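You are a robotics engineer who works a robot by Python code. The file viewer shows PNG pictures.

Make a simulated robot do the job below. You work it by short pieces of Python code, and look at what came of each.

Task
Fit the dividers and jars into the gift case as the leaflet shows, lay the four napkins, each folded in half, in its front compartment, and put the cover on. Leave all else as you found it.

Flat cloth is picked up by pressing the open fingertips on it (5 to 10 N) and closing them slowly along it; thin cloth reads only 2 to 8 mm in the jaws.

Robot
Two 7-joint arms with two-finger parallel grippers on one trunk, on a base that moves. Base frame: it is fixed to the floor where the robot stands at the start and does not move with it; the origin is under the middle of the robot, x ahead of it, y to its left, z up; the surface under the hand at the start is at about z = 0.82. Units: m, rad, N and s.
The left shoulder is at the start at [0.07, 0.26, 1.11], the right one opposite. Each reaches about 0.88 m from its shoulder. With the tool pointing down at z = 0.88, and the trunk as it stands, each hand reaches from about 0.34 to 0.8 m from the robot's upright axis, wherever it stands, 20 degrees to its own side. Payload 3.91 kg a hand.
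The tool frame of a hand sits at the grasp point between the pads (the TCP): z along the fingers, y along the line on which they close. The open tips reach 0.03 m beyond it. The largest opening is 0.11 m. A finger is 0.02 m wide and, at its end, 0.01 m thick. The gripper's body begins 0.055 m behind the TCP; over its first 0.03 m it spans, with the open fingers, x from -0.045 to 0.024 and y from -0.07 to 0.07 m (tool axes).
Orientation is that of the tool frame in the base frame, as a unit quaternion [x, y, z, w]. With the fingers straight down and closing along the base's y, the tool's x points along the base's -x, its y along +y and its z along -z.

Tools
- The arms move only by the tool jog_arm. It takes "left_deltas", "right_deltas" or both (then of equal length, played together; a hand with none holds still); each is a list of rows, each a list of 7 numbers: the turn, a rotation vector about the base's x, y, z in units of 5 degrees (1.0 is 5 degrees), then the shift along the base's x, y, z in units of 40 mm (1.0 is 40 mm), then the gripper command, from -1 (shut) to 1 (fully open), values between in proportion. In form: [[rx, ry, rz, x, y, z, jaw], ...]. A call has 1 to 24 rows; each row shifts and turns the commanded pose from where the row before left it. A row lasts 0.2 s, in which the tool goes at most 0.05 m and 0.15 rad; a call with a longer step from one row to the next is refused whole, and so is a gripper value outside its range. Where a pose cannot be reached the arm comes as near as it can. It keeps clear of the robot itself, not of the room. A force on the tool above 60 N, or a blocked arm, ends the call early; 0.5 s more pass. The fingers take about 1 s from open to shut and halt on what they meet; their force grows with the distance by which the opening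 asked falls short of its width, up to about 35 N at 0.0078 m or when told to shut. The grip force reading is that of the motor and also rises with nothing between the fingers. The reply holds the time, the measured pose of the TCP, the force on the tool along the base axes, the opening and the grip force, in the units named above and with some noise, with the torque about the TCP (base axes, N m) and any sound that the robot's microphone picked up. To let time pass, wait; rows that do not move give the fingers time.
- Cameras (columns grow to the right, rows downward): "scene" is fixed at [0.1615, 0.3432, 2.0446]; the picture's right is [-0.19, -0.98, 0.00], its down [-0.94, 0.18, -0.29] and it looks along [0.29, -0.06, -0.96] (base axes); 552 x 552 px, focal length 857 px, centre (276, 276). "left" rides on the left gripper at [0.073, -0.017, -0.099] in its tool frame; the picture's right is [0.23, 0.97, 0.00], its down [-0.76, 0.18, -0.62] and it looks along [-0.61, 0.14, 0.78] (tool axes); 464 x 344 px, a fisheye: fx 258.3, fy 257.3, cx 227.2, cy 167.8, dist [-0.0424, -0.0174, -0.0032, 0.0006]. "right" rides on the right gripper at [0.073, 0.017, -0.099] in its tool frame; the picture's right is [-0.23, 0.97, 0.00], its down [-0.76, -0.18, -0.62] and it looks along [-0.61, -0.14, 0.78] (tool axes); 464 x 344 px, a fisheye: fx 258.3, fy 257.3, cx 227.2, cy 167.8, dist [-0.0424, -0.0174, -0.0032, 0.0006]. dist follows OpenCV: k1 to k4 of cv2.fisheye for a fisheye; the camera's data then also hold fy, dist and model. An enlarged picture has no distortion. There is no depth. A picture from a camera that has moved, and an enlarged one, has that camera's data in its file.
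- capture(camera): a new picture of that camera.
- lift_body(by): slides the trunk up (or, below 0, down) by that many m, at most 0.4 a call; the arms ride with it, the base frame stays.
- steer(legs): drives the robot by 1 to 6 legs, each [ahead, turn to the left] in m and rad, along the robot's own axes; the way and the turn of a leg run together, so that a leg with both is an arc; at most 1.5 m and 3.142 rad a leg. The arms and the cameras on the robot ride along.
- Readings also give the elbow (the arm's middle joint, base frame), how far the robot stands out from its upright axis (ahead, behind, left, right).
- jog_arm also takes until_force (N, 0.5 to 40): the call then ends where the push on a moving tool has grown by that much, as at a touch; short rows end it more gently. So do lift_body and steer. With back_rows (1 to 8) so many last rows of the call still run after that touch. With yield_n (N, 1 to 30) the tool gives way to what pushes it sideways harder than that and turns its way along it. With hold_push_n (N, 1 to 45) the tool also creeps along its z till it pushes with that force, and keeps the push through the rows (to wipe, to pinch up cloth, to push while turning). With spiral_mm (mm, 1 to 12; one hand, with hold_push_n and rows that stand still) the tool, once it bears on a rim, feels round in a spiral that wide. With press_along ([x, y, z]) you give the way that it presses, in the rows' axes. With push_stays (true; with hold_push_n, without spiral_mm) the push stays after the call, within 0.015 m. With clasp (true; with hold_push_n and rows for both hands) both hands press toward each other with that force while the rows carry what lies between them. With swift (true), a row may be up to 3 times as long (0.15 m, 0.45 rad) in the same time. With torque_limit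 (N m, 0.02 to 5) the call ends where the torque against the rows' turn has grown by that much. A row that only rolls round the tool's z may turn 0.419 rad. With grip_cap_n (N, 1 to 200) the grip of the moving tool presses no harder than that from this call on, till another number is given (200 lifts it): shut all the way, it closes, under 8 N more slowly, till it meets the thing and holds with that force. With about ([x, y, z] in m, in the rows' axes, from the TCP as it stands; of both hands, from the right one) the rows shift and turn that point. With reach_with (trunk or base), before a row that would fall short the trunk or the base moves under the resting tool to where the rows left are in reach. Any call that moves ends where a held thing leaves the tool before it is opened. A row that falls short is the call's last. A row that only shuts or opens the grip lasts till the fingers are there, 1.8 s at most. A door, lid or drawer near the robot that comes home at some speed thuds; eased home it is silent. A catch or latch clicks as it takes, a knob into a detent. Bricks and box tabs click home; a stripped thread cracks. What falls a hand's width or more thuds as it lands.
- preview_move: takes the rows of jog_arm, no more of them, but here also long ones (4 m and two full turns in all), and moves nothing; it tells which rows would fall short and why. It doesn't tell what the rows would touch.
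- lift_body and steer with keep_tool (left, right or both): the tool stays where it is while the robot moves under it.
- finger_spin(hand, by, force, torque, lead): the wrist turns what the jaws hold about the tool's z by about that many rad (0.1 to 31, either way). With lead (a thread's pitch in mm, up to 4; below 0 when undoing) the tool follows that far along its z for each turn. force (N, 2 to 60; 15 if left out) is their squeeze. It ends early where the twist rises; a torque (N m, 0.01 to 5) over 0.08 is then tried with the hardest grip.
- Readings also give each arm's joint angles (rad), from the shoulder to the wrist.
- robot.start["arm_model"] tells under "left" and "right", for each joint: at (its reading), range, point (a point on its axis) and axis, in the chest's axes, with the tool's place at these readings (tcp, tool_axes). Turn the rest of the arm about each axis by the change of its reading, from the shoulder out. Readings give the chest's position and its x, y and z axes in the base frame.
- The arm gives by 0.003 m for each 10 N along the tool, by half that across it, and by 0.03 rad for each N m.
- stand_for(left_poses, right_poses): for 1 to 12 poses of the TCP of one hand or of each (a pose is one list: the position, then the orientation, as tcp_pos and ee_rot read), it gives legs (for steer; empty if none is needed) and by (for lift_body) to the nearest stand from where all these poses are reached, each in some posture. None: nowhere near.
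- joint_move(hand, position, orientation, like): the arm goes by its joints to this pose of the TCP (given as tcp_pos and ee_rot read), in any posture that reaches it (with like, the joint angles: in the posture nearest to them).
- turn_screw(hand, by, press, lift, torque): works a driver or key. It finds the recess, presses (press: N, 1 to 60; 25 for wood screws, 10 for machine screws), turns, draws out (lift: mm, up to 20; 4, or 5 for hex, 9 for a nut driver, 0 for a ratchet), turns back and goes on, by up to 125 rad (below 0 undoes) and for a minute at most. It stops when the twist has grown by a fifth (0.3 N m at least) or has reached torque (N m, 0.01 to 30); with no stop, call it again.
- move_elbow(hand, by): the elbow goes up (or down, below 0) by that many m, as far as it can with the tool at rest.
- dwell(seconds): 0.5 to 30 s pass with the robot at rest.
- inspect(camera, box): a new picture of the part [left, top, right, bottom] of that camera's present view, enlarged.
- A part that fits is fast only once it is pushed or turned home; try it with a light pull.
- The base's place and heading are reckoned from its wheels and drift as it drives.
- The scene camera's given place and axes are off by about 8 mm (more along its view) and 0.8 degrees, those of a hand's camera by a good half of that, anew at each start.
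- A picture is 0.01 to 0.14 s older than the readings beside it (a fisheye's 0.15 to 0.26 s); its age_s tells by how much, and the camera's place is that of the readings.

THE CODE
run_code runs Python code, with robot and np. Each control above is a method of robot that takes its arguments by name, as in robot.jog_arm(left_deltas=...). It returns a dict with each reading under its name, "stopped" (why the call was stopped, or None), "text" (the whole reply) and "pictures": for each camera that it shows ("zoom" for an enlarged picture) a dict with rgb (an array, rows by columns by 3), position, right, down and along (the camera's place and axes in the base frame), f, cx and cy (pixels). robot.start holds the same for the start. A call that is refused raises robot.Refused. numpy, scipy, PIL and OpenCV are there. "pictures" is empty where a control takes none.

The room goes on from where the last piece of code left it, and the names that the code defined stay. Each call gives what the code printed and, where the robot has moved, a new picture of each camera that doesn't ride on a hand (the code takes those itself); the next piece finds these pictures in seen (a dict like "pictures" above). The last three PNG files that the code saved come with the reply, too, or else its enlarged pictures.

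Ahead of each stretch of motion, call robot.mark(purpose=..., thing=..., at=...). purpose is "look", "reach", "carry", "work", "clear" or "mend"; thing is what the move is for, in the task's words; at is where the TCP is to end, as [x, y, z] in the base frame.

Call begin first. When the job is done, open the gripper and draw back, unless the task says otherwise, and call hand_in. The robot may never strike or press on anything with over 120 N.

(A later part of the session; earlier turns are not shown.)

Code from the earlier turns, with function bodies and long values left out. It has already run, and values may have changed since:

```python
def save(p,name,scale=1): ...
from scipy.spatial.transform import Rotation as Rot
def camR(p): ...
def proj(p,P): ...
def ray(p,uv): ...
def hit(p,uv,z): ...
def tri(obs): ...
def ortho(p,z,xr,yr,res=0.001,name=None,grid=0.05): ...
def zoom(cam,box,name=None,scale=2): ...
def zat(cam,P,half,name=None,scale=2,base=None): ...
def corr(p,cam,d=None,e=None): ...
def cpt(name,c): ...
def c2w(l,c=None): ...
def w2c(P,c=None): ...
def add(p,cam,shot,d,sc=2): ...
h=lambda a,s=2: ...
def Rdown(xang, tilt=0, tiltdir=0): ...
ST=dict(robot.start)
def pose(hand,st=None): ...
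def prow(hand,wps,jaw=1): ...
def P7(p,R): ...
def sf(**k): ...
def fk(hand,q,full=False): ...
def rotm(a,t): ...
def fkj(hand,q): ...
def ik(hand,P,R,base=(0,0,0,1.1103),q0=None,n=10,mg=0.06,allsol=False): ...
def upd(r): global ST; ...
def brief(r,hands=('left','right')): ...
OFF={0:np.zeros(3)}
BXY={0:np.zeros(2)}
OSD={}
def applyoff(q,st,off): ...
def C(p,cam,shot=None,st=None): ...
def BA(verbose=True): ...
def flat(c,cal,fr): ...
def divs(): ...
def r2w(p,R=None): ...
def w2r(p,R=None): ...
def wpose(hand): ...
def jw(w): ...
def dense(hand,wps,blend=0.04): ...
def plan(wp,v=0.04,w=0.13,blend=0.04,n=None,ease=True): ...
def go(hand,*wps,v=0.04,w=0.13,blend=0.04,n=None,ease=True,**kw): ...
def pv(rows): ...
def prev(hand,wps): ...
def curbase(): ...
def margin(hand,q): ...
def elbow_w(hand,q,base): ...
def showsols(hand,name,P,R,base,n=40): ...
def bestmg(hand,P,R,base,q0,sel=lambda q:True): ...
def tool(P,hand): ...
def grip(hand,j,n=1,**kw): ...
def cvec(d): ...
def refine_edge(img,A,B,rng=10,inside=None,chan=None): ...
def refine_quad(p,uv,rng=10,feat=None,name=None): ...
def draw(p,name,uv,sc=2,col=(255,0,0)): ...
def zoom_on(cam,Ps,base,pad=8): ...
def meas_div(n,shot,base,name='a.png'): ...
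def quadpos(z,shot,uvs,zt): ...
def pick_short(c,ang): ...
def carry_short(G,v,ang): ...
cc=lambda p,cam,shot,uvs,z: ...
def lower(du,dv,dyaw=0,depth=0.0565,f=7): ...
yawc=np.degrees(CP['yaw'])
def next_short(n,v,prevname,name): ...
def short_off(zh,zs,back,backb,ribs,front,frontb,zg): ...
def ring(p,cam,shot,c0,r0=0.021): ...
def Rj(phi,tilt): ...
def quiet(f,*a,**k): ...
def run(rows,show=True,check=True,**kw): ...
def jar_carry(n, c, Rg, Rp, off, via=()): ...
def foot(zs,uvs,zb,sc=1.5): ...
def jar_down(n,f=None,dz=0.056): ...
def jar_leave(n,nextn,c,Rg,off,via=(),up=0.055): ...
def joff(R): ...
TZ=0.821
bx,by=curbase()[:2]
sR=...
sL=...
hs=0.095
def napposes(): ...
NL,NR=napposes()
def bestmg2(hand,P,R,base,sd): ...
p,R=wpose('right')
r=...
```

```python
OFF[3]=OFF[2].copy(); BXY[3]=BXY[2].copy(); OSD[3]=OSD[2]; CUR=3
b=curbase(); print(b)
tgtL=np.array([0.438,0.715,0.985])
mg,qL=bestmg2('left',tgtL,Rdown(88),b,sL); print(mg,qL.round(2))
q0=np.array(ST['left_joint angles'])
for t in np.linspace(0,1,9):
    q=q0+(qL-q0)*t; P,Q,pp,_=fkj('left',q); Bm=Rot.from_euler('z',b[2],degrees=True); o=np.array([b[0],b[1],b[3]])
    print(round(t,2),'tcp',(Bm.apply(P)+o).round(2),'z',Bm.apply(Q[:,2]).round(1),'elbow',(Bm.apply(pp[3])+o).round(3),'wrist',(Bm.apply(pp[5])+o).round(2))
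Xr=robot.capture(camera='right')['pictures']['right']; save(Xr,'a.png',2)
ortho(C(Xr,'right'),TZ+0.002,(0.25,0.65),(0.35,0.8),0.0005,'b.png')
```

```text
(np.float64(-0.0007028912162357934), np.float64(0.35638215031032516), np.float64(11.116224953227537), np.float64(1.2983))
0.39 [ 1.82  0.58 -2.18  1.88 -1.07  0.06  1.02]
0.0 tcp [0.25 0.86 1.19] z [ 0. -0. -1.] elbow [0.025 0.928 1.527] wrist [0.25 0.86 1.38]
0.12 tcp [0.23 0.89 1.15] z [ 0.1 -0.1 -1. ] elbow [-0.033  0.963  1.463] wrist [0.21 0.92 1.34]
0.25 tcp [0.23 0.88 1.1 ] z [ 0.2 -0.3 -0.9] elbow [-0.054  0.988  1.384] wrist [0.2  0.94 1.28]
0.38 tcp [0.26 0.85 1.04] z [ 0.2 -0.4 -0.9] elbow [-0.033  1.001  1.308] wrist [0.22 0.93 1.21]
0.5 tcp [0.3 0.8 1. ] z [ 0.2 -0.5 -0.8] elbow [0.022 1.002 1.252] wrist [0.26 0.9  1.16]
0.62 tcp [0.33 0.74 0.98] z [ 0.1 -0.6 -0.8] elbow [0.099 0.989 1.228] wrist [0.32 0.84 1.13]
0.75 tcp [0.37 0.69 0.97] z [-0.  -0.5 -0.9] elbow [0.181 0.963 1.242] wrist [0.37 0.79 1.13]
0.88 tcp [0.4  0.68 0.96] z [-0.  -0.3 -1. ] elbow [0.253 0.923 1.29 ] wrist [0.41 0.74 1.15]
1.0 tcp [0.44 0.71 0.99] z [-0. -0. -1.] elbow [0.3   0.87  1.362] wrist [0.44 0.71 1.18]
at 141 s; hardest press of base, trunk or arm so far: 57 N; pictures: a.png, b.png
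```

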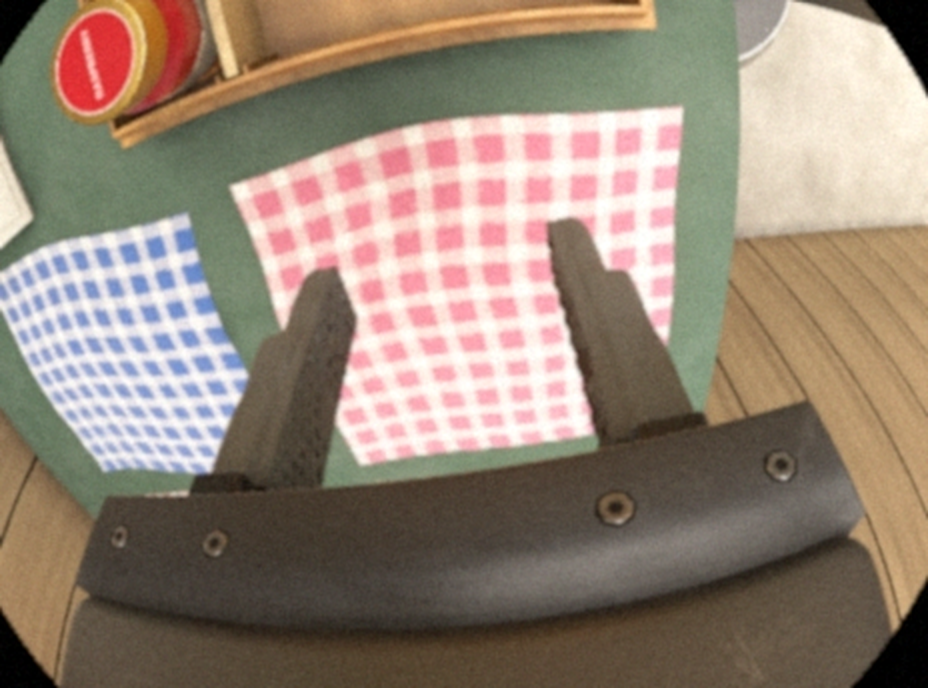

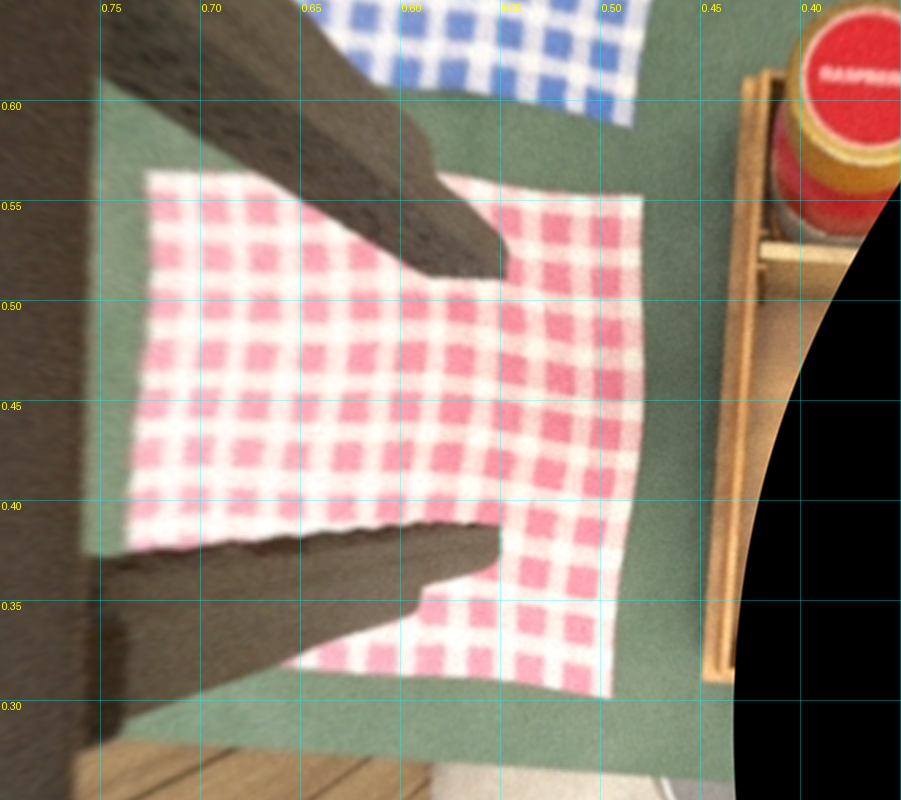

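```python
robot.mark(purpose='reach',thing='pink napkin',at=[0.4395,0.704,0.853])
pp_,RR_=w2r(tgtL,Rdown(87))
r=upd(robot.joint_move(hand='left',position=[float(x) for x in pp_],orientation=[float(x) for x in RR_.as_quat()],like=[float(x) for x in qL])); brief(r); print(r['left_elbow'])
Xl=robot.capture(camera='left')['pictures']['left']; save(Xl,'a.png',2)
ortho(C(Xl,'left'),TZ+0.002,(0.25,0.65),(0.4,0.85),0.0005,'b.png')
def prev2(wl,wr):
    r=robot.preview_move(left_deltas=prow('left',[w2r(*w) for w in wl]),right_deltas=prow('right',[w2r(*w) for w in wr])); print(r['text'])
def pair(c,ang,z,hs=0.098,tilt=0):
    d=np.array([-np.sin(np.radians(ang)),np.cos(np.radians(ang)),0]); c=np.array([c[0],c[1],z])
    return (c+hs*d,Rdown(ang+90,tilt,ang)),(c-hs*d,Rdown(ang-90,tilt,ang))
W_=[pair((0.434,0.606),-3.2,0.90),pair((0.434,0.606),-3.2,0.853),pair((0.434,0.606),-3.2,1.03),pair((0.43,0.45),-4,1.03),pair(c2w((0.02,0,0)),-4,1.03),pair(c2w((0.035,0,0)),-4,0.96),pair(c2w((-0.08,0,0)),-4,0.87),pair(c2w((-0.09,0,0)),-4,0.96)]
prev2([w[0] for w in W_],[w[1] for w in W_])
```

```text
t=145.3 stop=None 
 left p=[0.4437, 0.707, 0.9851] xang=86.60 z=[-0.003  0.    -1.   ] F=[-0.1, -0.1, 0.0] T=[0.01, -0.01, -0.01] w=0.1099 g=0.0 q=[ 1.79  0.59 -2.13  1.87 -1.11  0.06  0.99]
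 right p=[0.4319, 0.482, 0.9849] xang=-91.70 z=[-0.004 -0.001 -1.   ] F=[-0.1, -0.1, -0.2] T=[0.01, -0.02, 0.0] w=0.0570 g=0.1 q=[ 1.72 -0.17 -1.97  1.6  -1.14  0.14  1.99] 
 base [0.0012, 0.355, 0.187] chest [0.0019, 0.3512, 1.2989] {'hardest press of base, trunk or arm so far': '57 N', 'stops so far': 2}
[0.305, 0.866, 1.355]
every row is in reach
at 145 s; hardest press of base, trunk or arm so far: 57 N; pictures: scene, a.png, b.png
```

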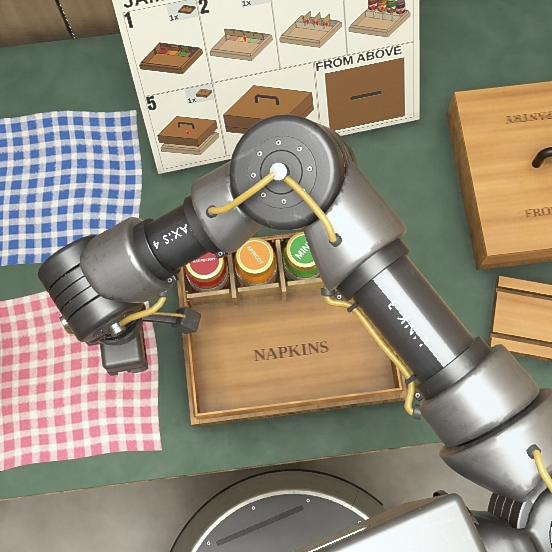

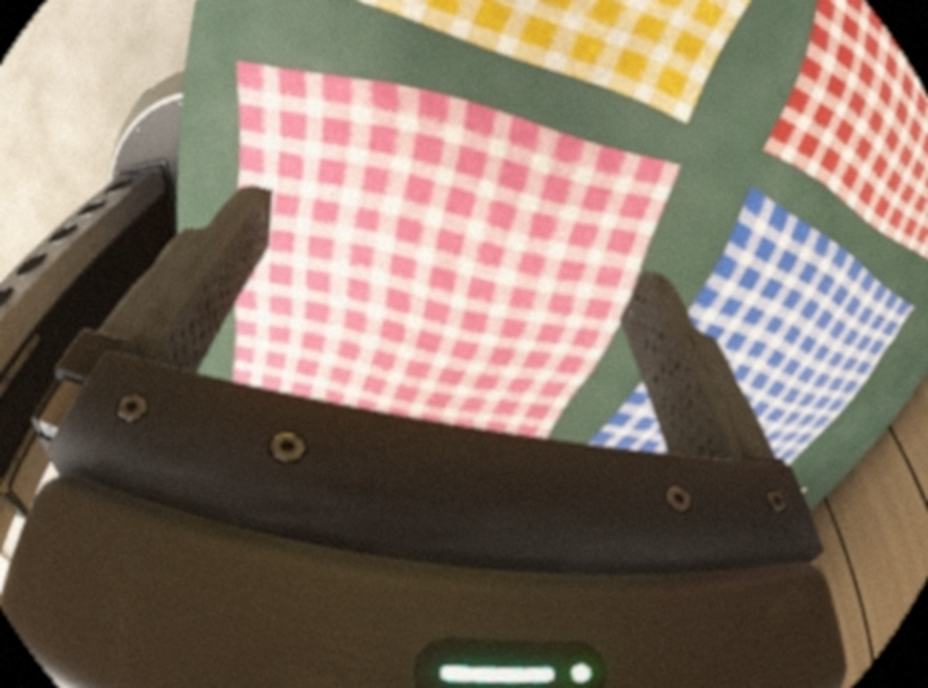

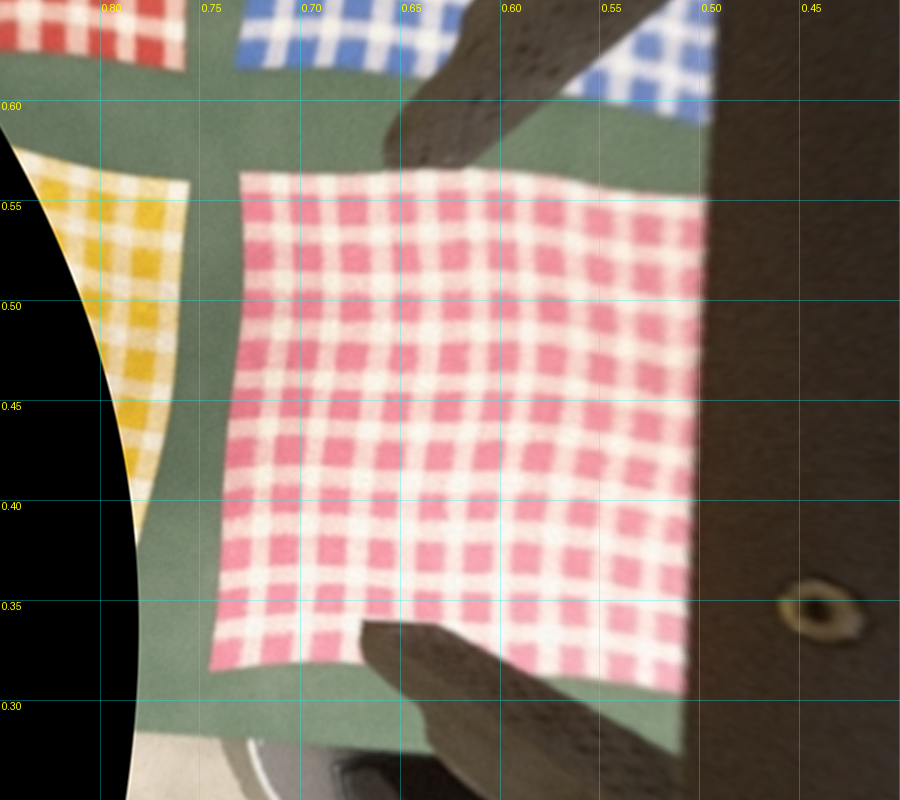

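```python
W0=0.056
def go2(wps,v=0.04,w=0.13,blend=0.04,n=None,ease=True,**kw):
    return run(plan({'left':[x[0] for x in wps],'right':[x[1] for x in wps]},v,w,blend,n,ease),**kw)
def pj(pr,j): return (pr[0]+(j,),pr[1]+(j,))
def still(js,**kw): return run({h_:[[0,0,0,0,0,0,float(j)] for j in js] for h_ in ('left','right')},check=False,**kw)
cN=(0.4347,0.6075); aN=-3.3
r=go2([pj(pair(cN,aN,0.90),jw(W0)),pj(pair(cN,aN,0.859),jw(W0))],v=0.03)
r=still([jw(W0)]*5,hold_push_n=7)
print({k:v for k,v in r.items() if 'mean' in k})
```

```text
t=146.9 left w-pos=[0.4403 0.7056 0.8583] xang=86.4 z=[ 0.004 -0.002 -1.   ] F=[0.2, 0.3, -0.3] T=[-0.05, 0.03, 0.01] w=0.0559 g=0.0 q=[ 1.51  0.52 -2.16  1.66 -0.96 -0.11  0.87] elbow=[0.325, 0.845, 1.262]
t=146.9 right w-pos=[0.4287 0.5096 0.859 ] xang=-93.1 z=[-0.001  0.001 -1.   ] F=[0.0, -0.2, 0.0] T=[0.03, 0.0, 0.0] w=0.0570 g=0.1 q=[ 1.44 -0.26 -2.09  1.3  -1.07  0.01  1.84] elbow=[0.443, 0.295, 1.238]
t=148.5 left w-pos=[0.4399 0.7053 0.8502] xang=86.5 z=[ 0.001  0.001 -1.   ] F=[0.0, 0.9, 7.7] T=[0.01, 0.14, -0.01] w=0.0559 g=0.0 q=[ 1.49  0.51 -2.16  1.64 -0.95 -0.11  0.86] elbow=[0.326, 0.8431, 1.255]
t=148.5 right w-pos=[0.428 0.51  0.851] xang=-93.1 z=[ 0.     0.006 -1.   ] F=[-0.2, -0.2, 7.8] T=[-0.07, 0.07, 0.0] w=0.0547 g=1.9 q=[ 1.42 -0.26 -2.1   1.27 -1.05  0.    1.83] elbow=[0.441, 0.297, 1.232]
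{'left_mean force': [-0.16, 0.39, 3.0], 'right_mean force': [0.05, 0.2, 2.47]}
at 149 s; hardest press of base, trunk or arm so far: 57 N; pictures: scene
```

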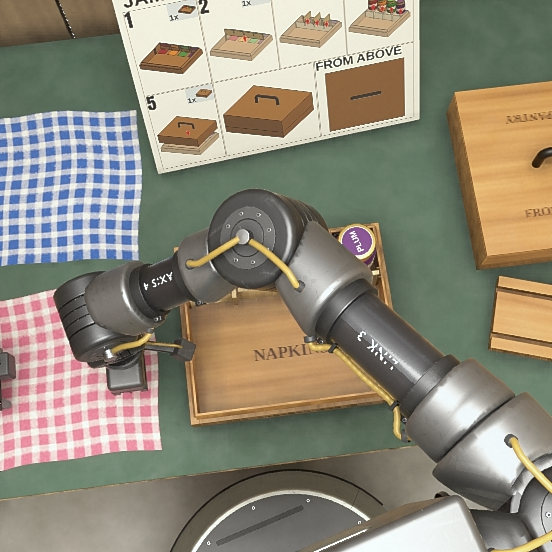

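```python
robot.mark(purpose='work',thing='pink napkin',at=[0.429,0.51,0.851])
r=still(list(np.linspace(jw(W0),-1,11)[1:])+[-1,-1],hold_push_n=7)
def look(tag=''):
    global Xl,Xr
    Xl=robot.capture(camera='left')['pictures']['left']; Xr=robot.capture(camera='right')['pictures']['right']
    save(Xl,'a.png',2); save(Xr,'b.png',2)
look()
```

```text
t=157.7 left w-pos=[0.4391 0.7048 0.8502] xang=86.5 z=[ 0.003 -0.    -1.   ] F=[-0.7, -1.1, 6.5] T=[-0.06, 0.08, 0.01] w=0.0023 g=35.4 q=[ 1.49  0.52 -2.16  1.64 -0.95 -0.12  0.86] elbow=[0.325, 0.843, 1.255]
t=157.7 right w-pos=[0.4282 0.51   0.851 ] xang=-93.2 z=[ 0.002  0.004 -1.   ] F=[-0.5, 1.9, 6.8] T=[-0.03, 0.02, 0.0] w=0.0053 g=3.6 q=[ 1.42 -0.26 -2.1   1.27 -1.06 -0.    1.83] elbow=[0.441, 0.297, 1.231]
at 158 s; hardest press of base, trunk or arm so far: 57 N; pictures: scene, a.png, b.png
```

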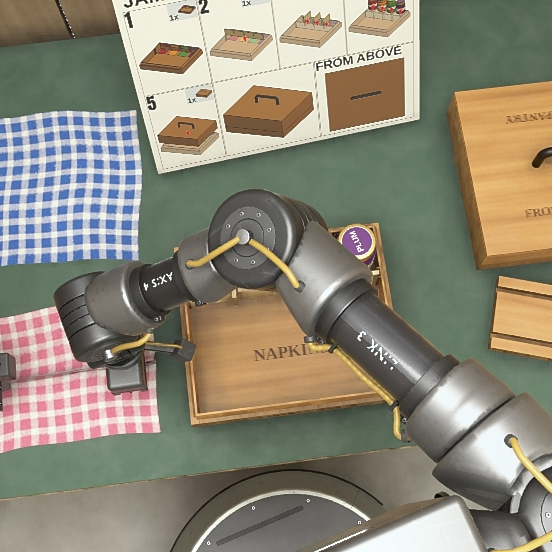

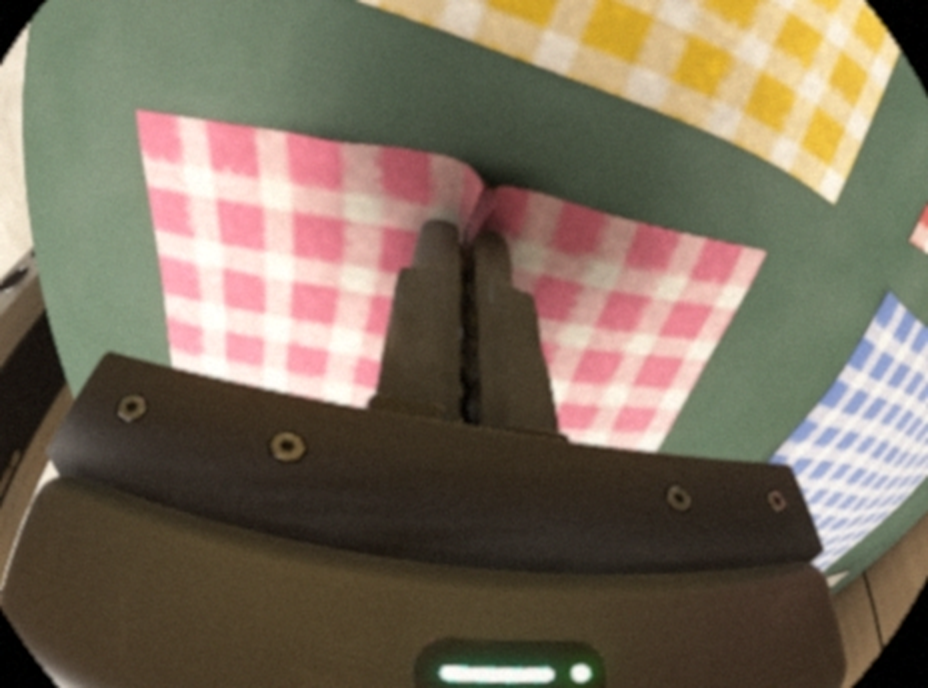

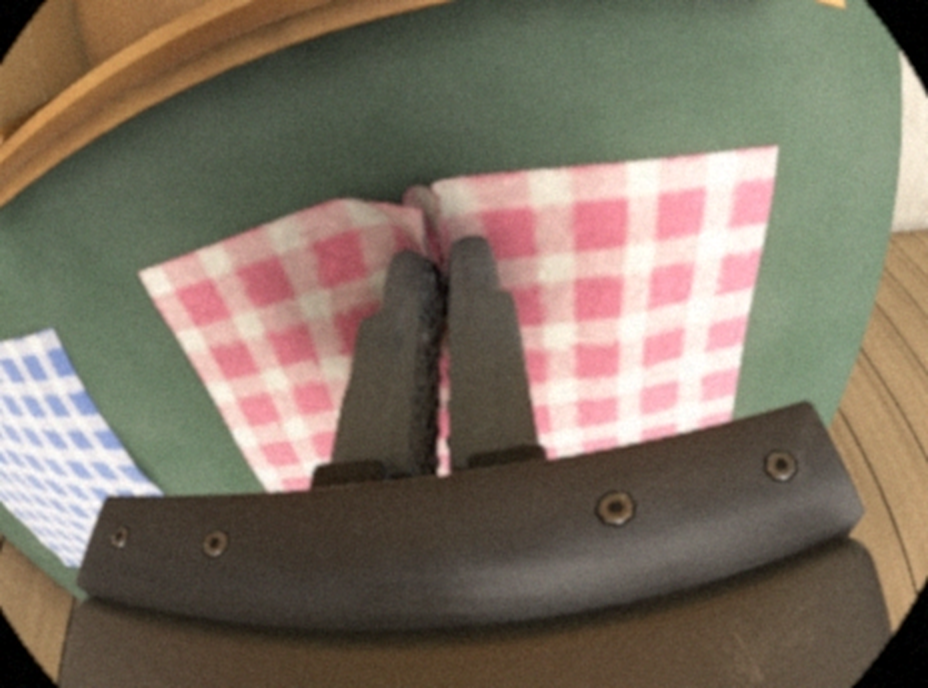

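```python
r=still([-1,-1,-1])
za=zoom('left',[190,55,280,145],'a.png',1.6); zb=zoom('right',[165,70,255,160],'b.png',1.6)
zc=zoom('scene',[0,300,170,470],'c.png',1.8)
```

```text
t=158.4 left w-pos=[0.4391 0.7048 0.8502] xang=86.5 z=[ 0.003 -0.    -1.   ] F=[-0.7, -1.1, 6.6] T=[-0.06, 0.08, 0.0] w=0.0023 g=34.9 q=[ 1.49  0.52 -2.16  1.64 -0.95 -0.12  0.86] elbow=[0.325, 0.843, 1.255]
t=158.4 right w-pos=[0.4282 0.51   0.851 ] xang=-93.2 z=[ 0.002  0.004 -1.   ] F=[-0.7, 1.7, 6.8] T=[-0.01, -0.01, 0.0] w=0.0053 g=4.4 q=[ 1.42 -0.26 -2.1   1.27 -1.06 -0.    1.83] elbow=[0.441, 0.297, 1.231]
at 158 s; hardest press of base, trunk or arm so far: 57 N; pictures: scene, a.png, b.png, c.png
```

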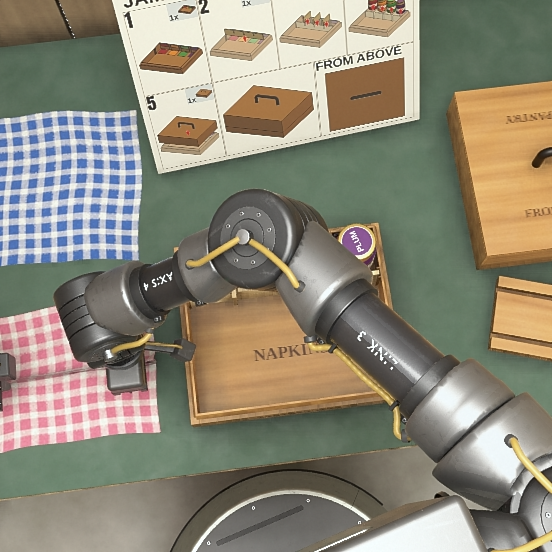

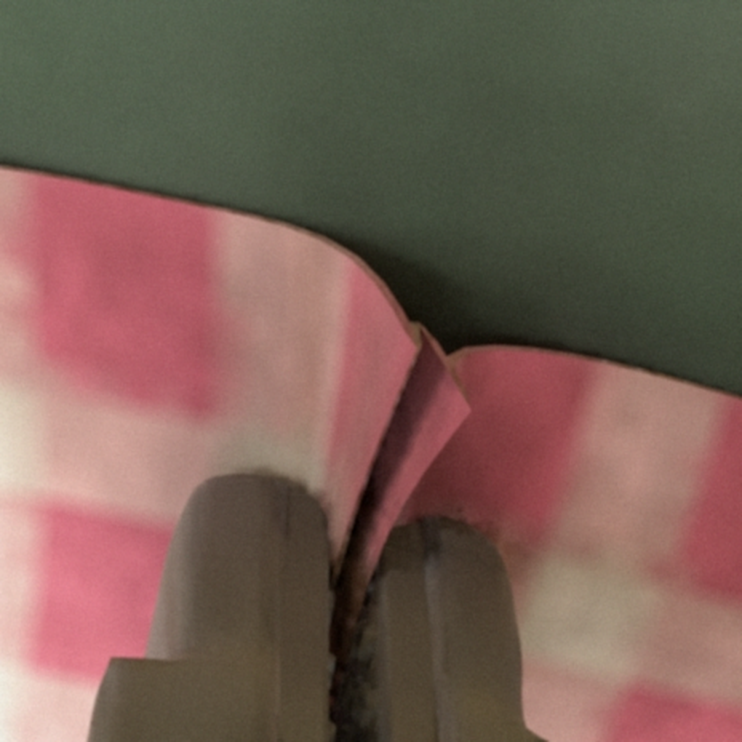

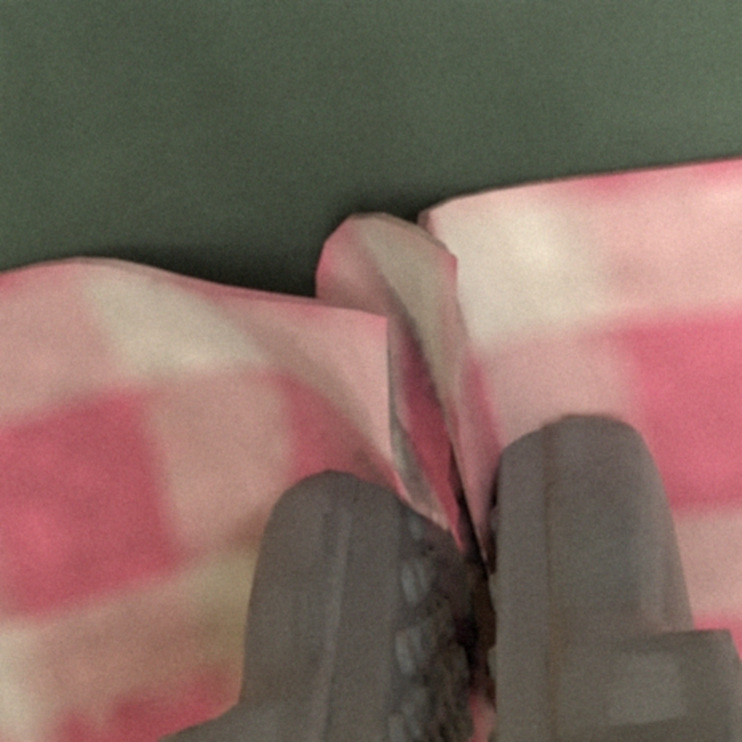

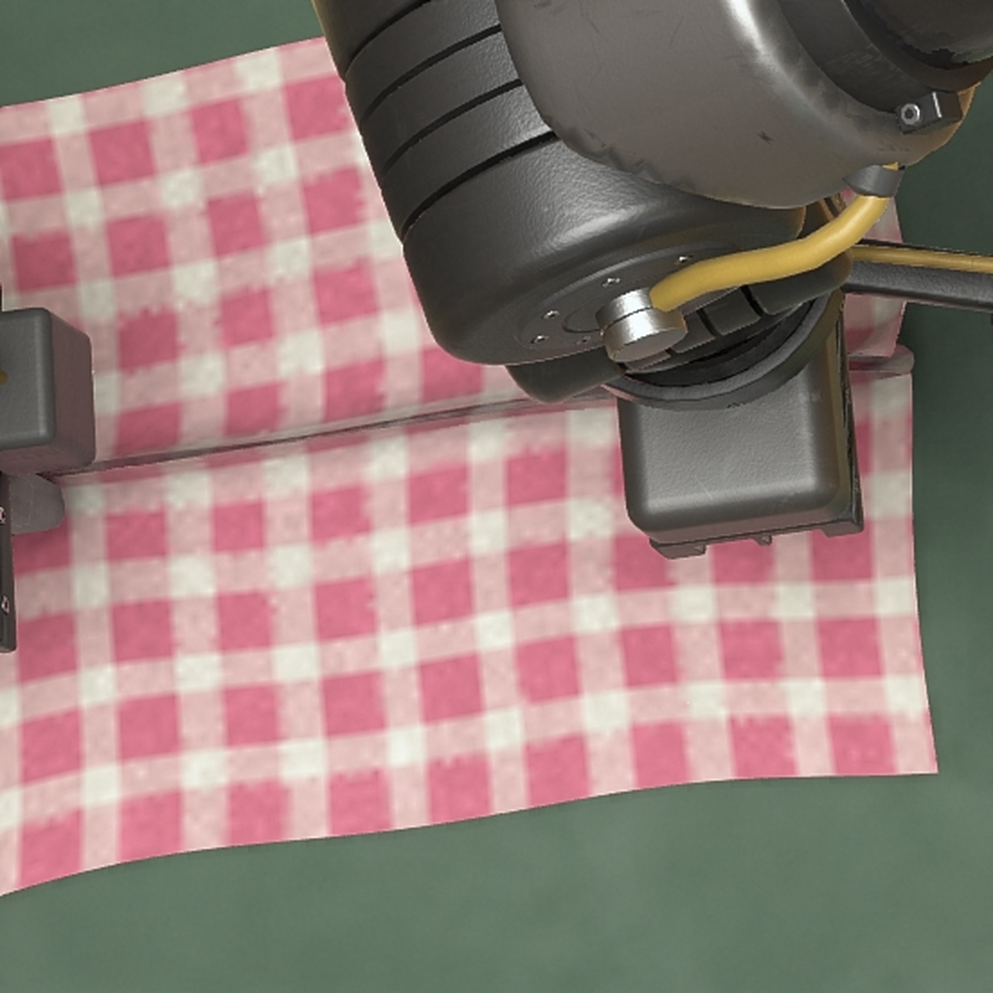

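```python
r=run({'right':[[0,0,0,0,0,0,jw(0.011)],[0,0,0,0,0,0,-1],[0,0,0,0,0,0,-1]]},check=False)
```

```text
t=164.8 right w-pos=[0.4283 0.5101 0.8511] xang=-93.2 z=[ 0.006  0.006 -1.   ] F=[-0.2, 1.2, 2.2] T=[-0.01, 0.07, 0.01] w=0.0028 g=8.6 q=[ 1.42 -0.26 -2.1   1.28 -1.06 -0.01  1.83] elbow=[0.441, 0.296, 1.232]
at 165 s; hardest press of base, trunk or arm so far: 57 N; pictures: scene
```

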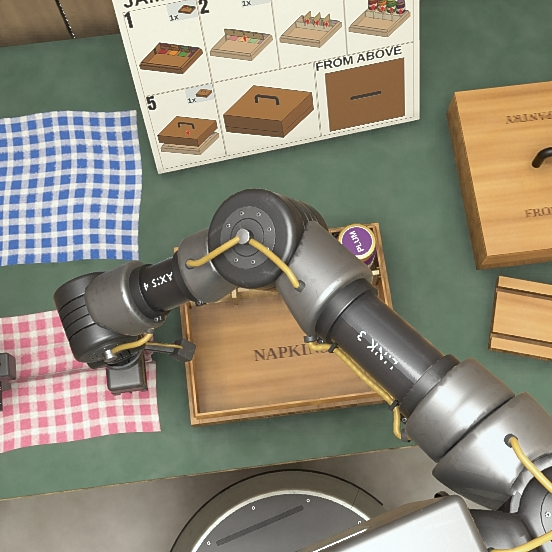

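```python
robot.mark(purpose='carry',thing='pink napkin',at=[float(x) for x in c2w((-0.08,-0.098,0.045))])
pl,Rl=wpose('left'); pr,Rr=wpose('right')
r=go2([((pl+[0,0,0.155],Rl),(pr+[0,0,0.155],Rr))],v=0.02)
look()
zc=zoom('scene',[0,290,190,480],'c.png',1.6)
```

```text
t=167.3 left w-pos=[0.4401 0.7056 1.0011] xang=86.5 z=[ 0.001 -0.001 -1.   ] F=[-0.3, -1.3, 0.0] T=[-0.08, -0.02, -0.01] w=0.0023 g=35.0 q=[ 1.8   0.59 -2.08  1.89 -1.15  0.06  1.01] elbow=[0.3061, 0.864, 1.36]
t=167.3 right w-pos=[0.4286 0.5105 1.0022] xang=-93.2 z=[-0.006  0.    -1.   ] F=[-0.1, 1.4, -0.1] T=[0.06, -0.03, 0.0] w=0.0028 g=7.9 q=[ 1.7  -0.2  -1.88  1.52 -1.24  0.15  1.97] elbow=[0.456, 0.277, 1.339]
at 168 s; hardest press of base, trunk or arm so far: 57 N; pictures: scene, a.png, b.png, c.png
```

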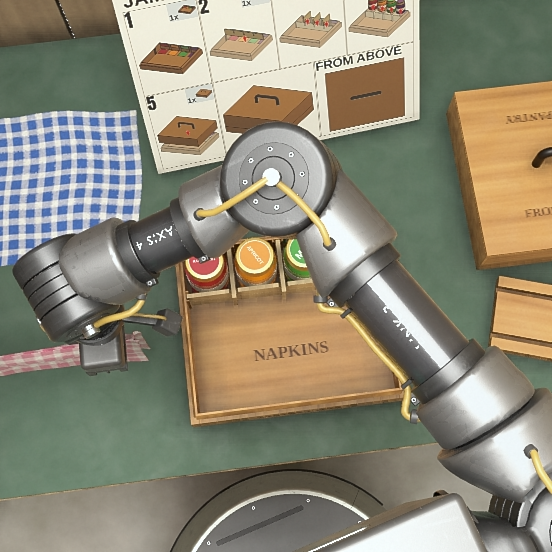

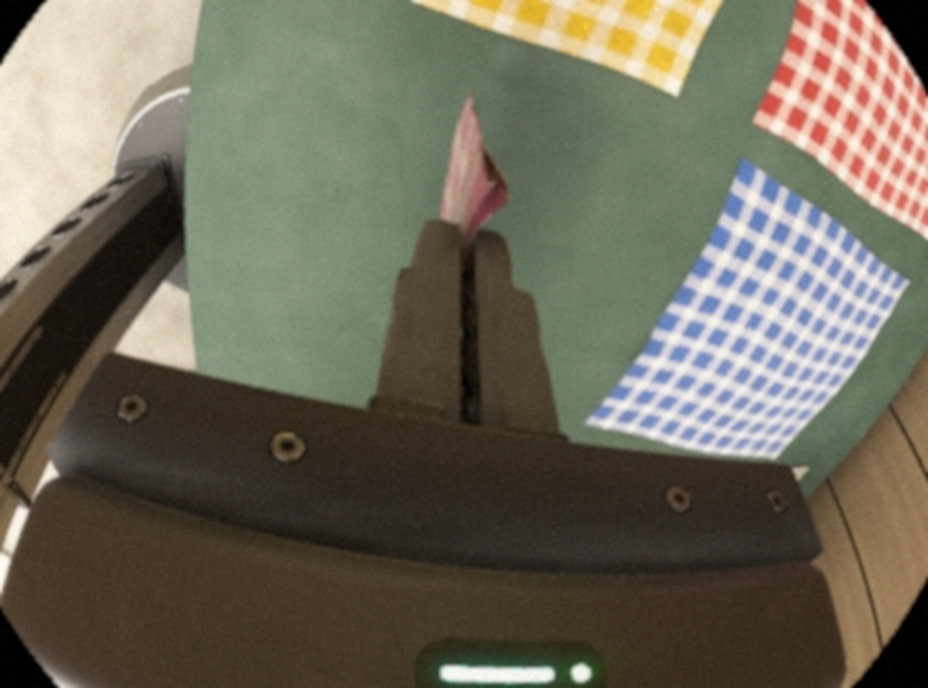

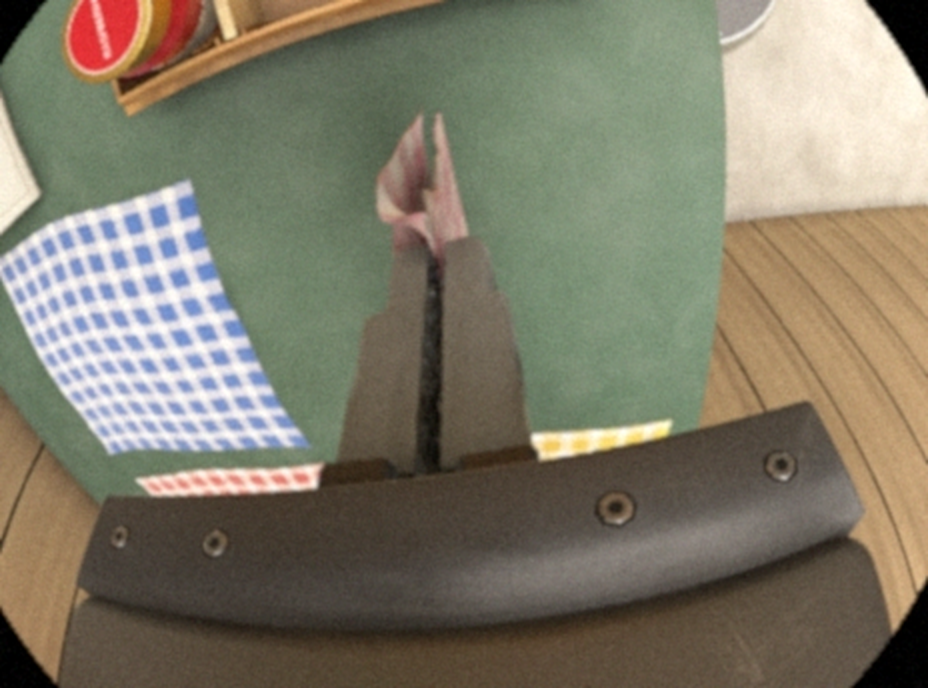

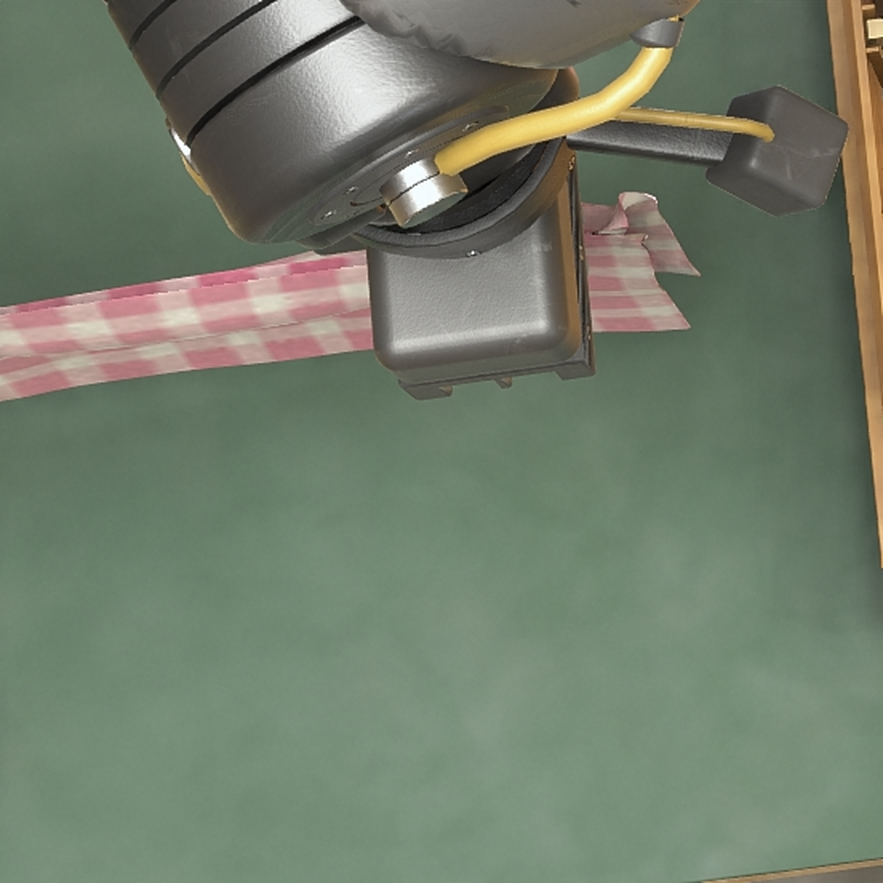

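```python
print(tri([(C(zc,'scene'),h((690,329),1.6)),(C(Xr,'right'),h((440,112)))]))
print(tri([(C(zc,'scene'),h((700,275),1.6)),(C(Xr,'right'),h((421,113)))]))
print(wpose('right')[0]-[0,0,0.03])
```

```text
(array([0.42625166, 0.49318525, 0.8455432 ]), [0.0024737061127199952, 0.0024737061127198556])
(array([0.42905745, 0.48016182, 0.9015362 ]), [0.0014898876324647638, 0.0014898876324647003])
[0.42862382 0.51050531 0.9722    ]
at 168 s; hardest press of base, trunk or arm so far: 57 N; pictures: none, as the robot has not moved
```

```python
def pairc(u,z,v=0.0,hs=0.0975,tilt=0): return pair(c2w((u,v,0)),yawc,z,hs,tilt)
r=go2([pair((0.438,0.58),-3.4,1.033,0.0975),pairc(0.018,1.033),pairc(0.026,0.966)],v=0.03,blend=0.03)
look()
```

```text
t=171.9 left w-pos=[0.4744 0.3779 0.9658] xang=85.9 z=[-0.003  0.    -1.   ] F=[0.1, -1.5, 0.3] T=[-0.07, 0.04, 0.0] w=0.0023 g=34.8 q=[ 1.66 -0.23 -1.98  1.41 -1.16  0.15  1.39] elbow=[0.399, 0.575, 1.32]
t=171.9 right w-pos=[0.4608 0.1831 0.9658] xang=-94.1 z=[ 0.003 -0.003 -1.   ] F=[0.1, 1.7, -0.2] T=[0.05, 0.0, 0.01] w=0.0028 g=8.4 q=[ 1.69  0.65 -2.05  2.16 -1.18 -0.14  1.72] elbow=[0.468, -0.038, 1.325]
at 172 s; hardest press of base, trunk or arm so far: 57 N; pictures: scene, a.png, b.png
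```

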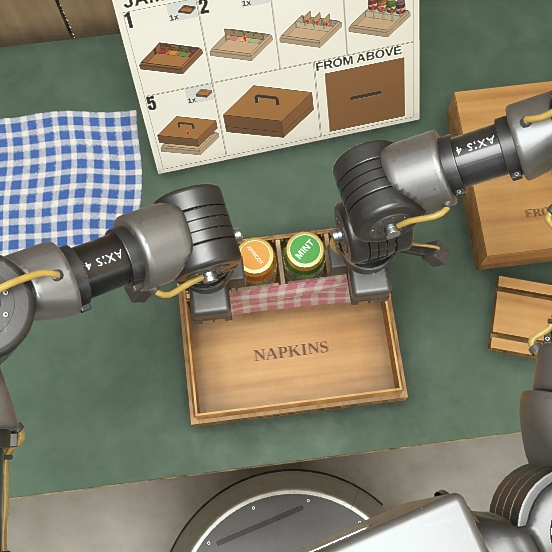

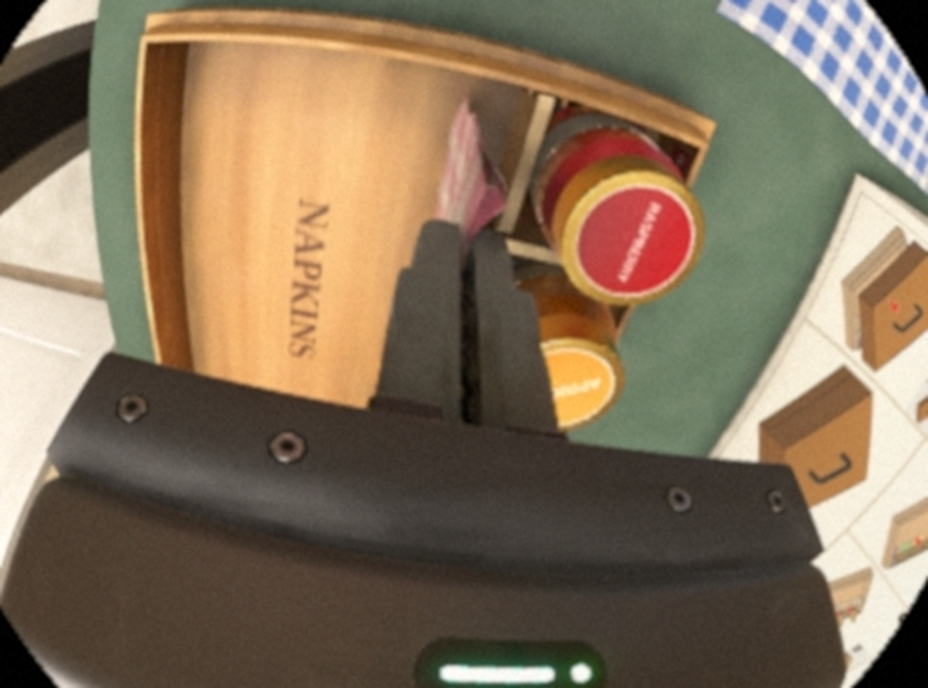

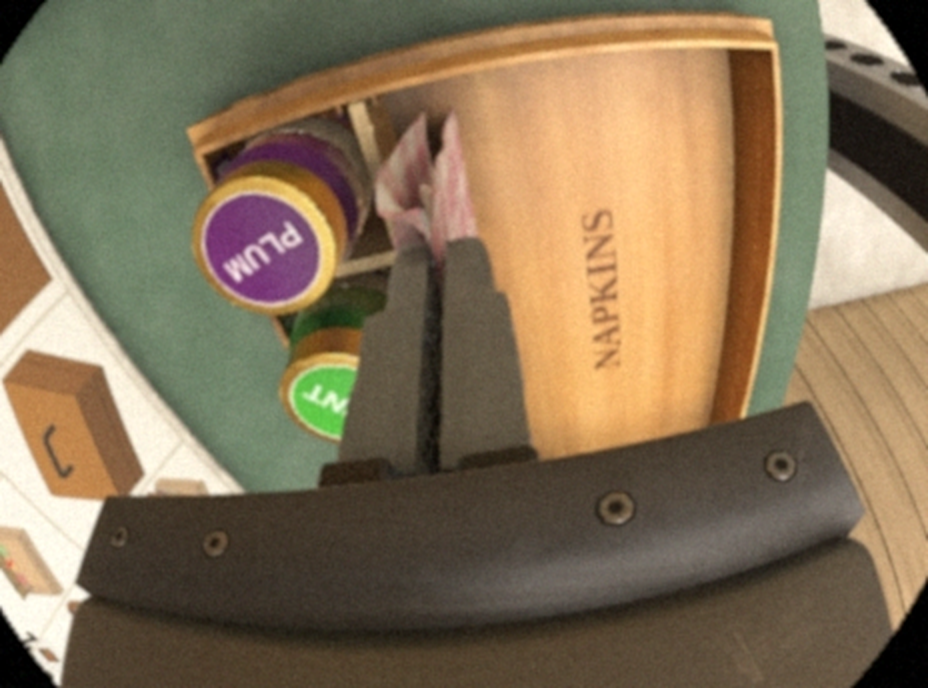

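```python
r=go2([pairc(0.022,0.957),pairc(0.002,0.943),pairc(-0.04,0.903),pairc(-0.078,0.873)],v=0.012,blend=0.01)
look()
zc=zoom('scene',[175,260,415,430],'c.png',1.8)
```

```text
t=175.6 left w-pos=[0.3701 0.3861 0.8735] xang=85.9 z=[-0.003  0.    -1.   ] F=[0.2, -2.1, 0.1] T=[-0.11, 0.05, 0.0] w=0.0023 g=35.1 q=[ 1.46 -0.2  -2.06  1.69 -1.12 -0.16  1.61] elbow=[0.396, 0.586, 1.245]
t=175.6 right w-pos=[0.3566 0.191  0.873 ] xang=-94.1 z=[ 0.001  0.001 -1.   ] F=[0.1, 2.2, 0.1] T=[0.1, -0.02, 0.0] w=0.0028 g=8.5 q=[ 1.41  0.55 -2.15  2.29 -1.13 -0.53  1.94] elbow=[0.476, -0.001, 1.231]
at 176 s; hardest press of base, trunk or arm so far: 57 N; pictures: scene, a.png, b.png, c.png
```

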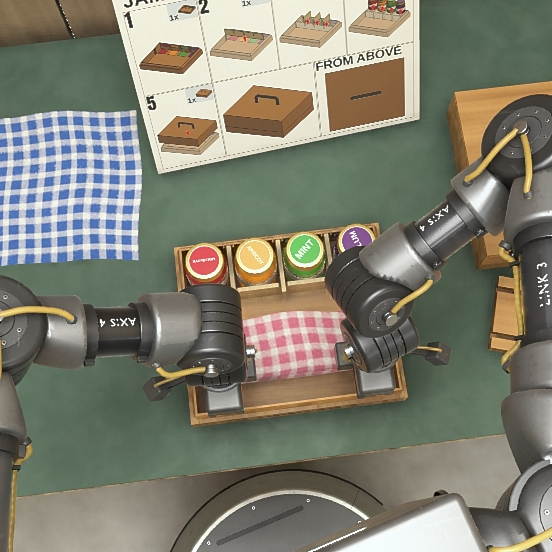

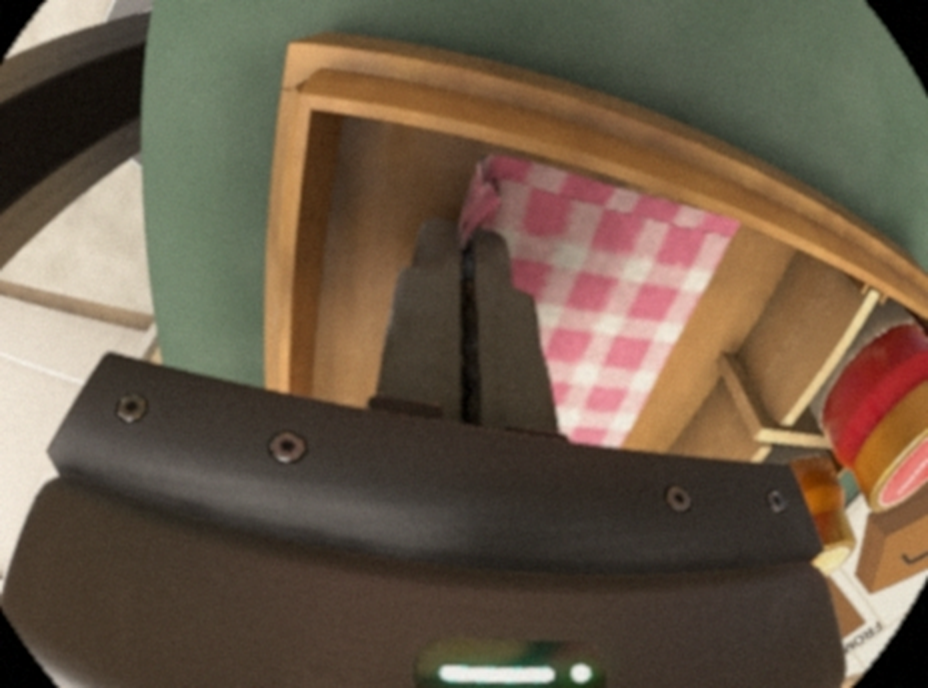

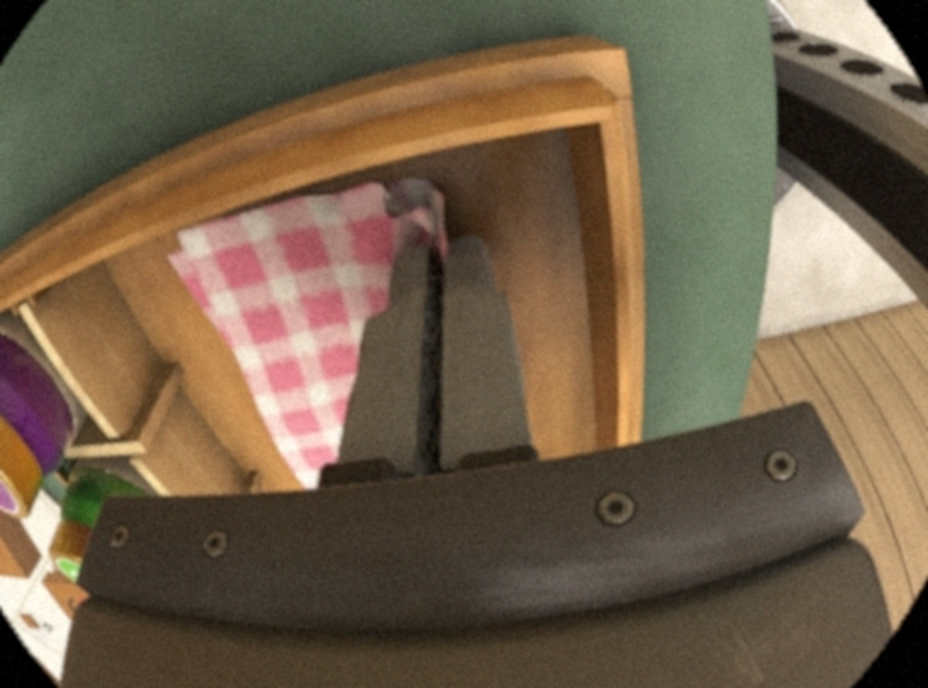

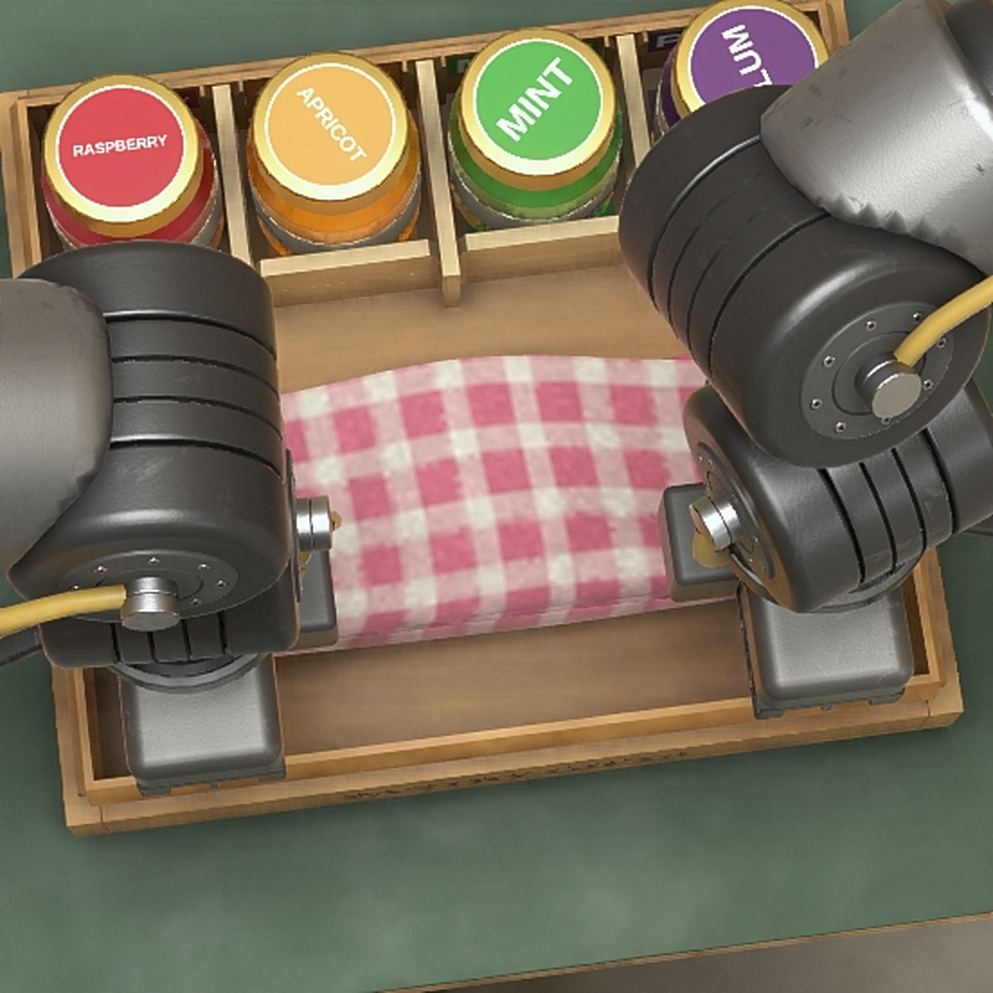

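```python
robot.mark(purpose='clear',thing='pink napkin',at=[float(x) for x in pairc(-0.08,0.95)[1][0]])
r=still([jw(0.024)])
r=go2([pairc(-0.084,0.89),pairc(-0.08,0.95)],v=0.02,blend=0.01)
look()
zc=zoom('scene',[175,260,415,430],'c.png',1.8)
```

```text
t=177.0 left w-pos=[0.3702 0.387  0.8734] xang=85.9 z=[ 0.007 -0.002 -1.   ] F=[-0.2, 0.4, 0.1] T=[-0.05, -0.03, 0.01] w=0.0242 g=0.1 q=[ 1.46 -0.2  -2.06  1.7  -1.12 -0.17  1.62] elbow=[0.396, 0.587, 1.245]
t=177.0 right w-pos=[0.3562 0.1918 0.8727] xang=-94.1 z=[ 0.001  0.001 -1.   ] F=[-0.2, 0.0, -0.1] T=[0.0, -0.03, 0.0] w=0.0237 g=0.0 q=[ 1.41  0.54 -2.15  2.29 -1.13 -0.53  1.94] elbow=[0.476, 0.0, 1.23]
t=178.7 left w-pos=[0.3679 0.3864 0.9498] xang=86.5 z=[-0.003  0.    -1.   ] F=[0.0, 0.3, -0.2] T=[-0.05, 0.0, 0.01] w=0.0242 g=0.0 q=[ 1.61 -0.18 -1.94  1.84 -1.2  -0.06  1.74] elbow=[0.401, 0.594, 1.303]
t=178.7 right w-pos=[0.3546 0.1915 0.9501] xang=-94.1 z=[ 0.001  0.001 -1.   ] F=[-0.1, -0.2, -0.1] T=[0.03, -0.02, 0.0] w=0.0237 g=0.1 q=[ 1.61  0.53 -2.1   2.49 -1.22 -0.37  2.15] elbow=[0.484, 0.006, 1.298]
at 179 s; hardest press of base, trunk or arm so far: 57 N; pictures: scene, a.png, b.png, c.png
```

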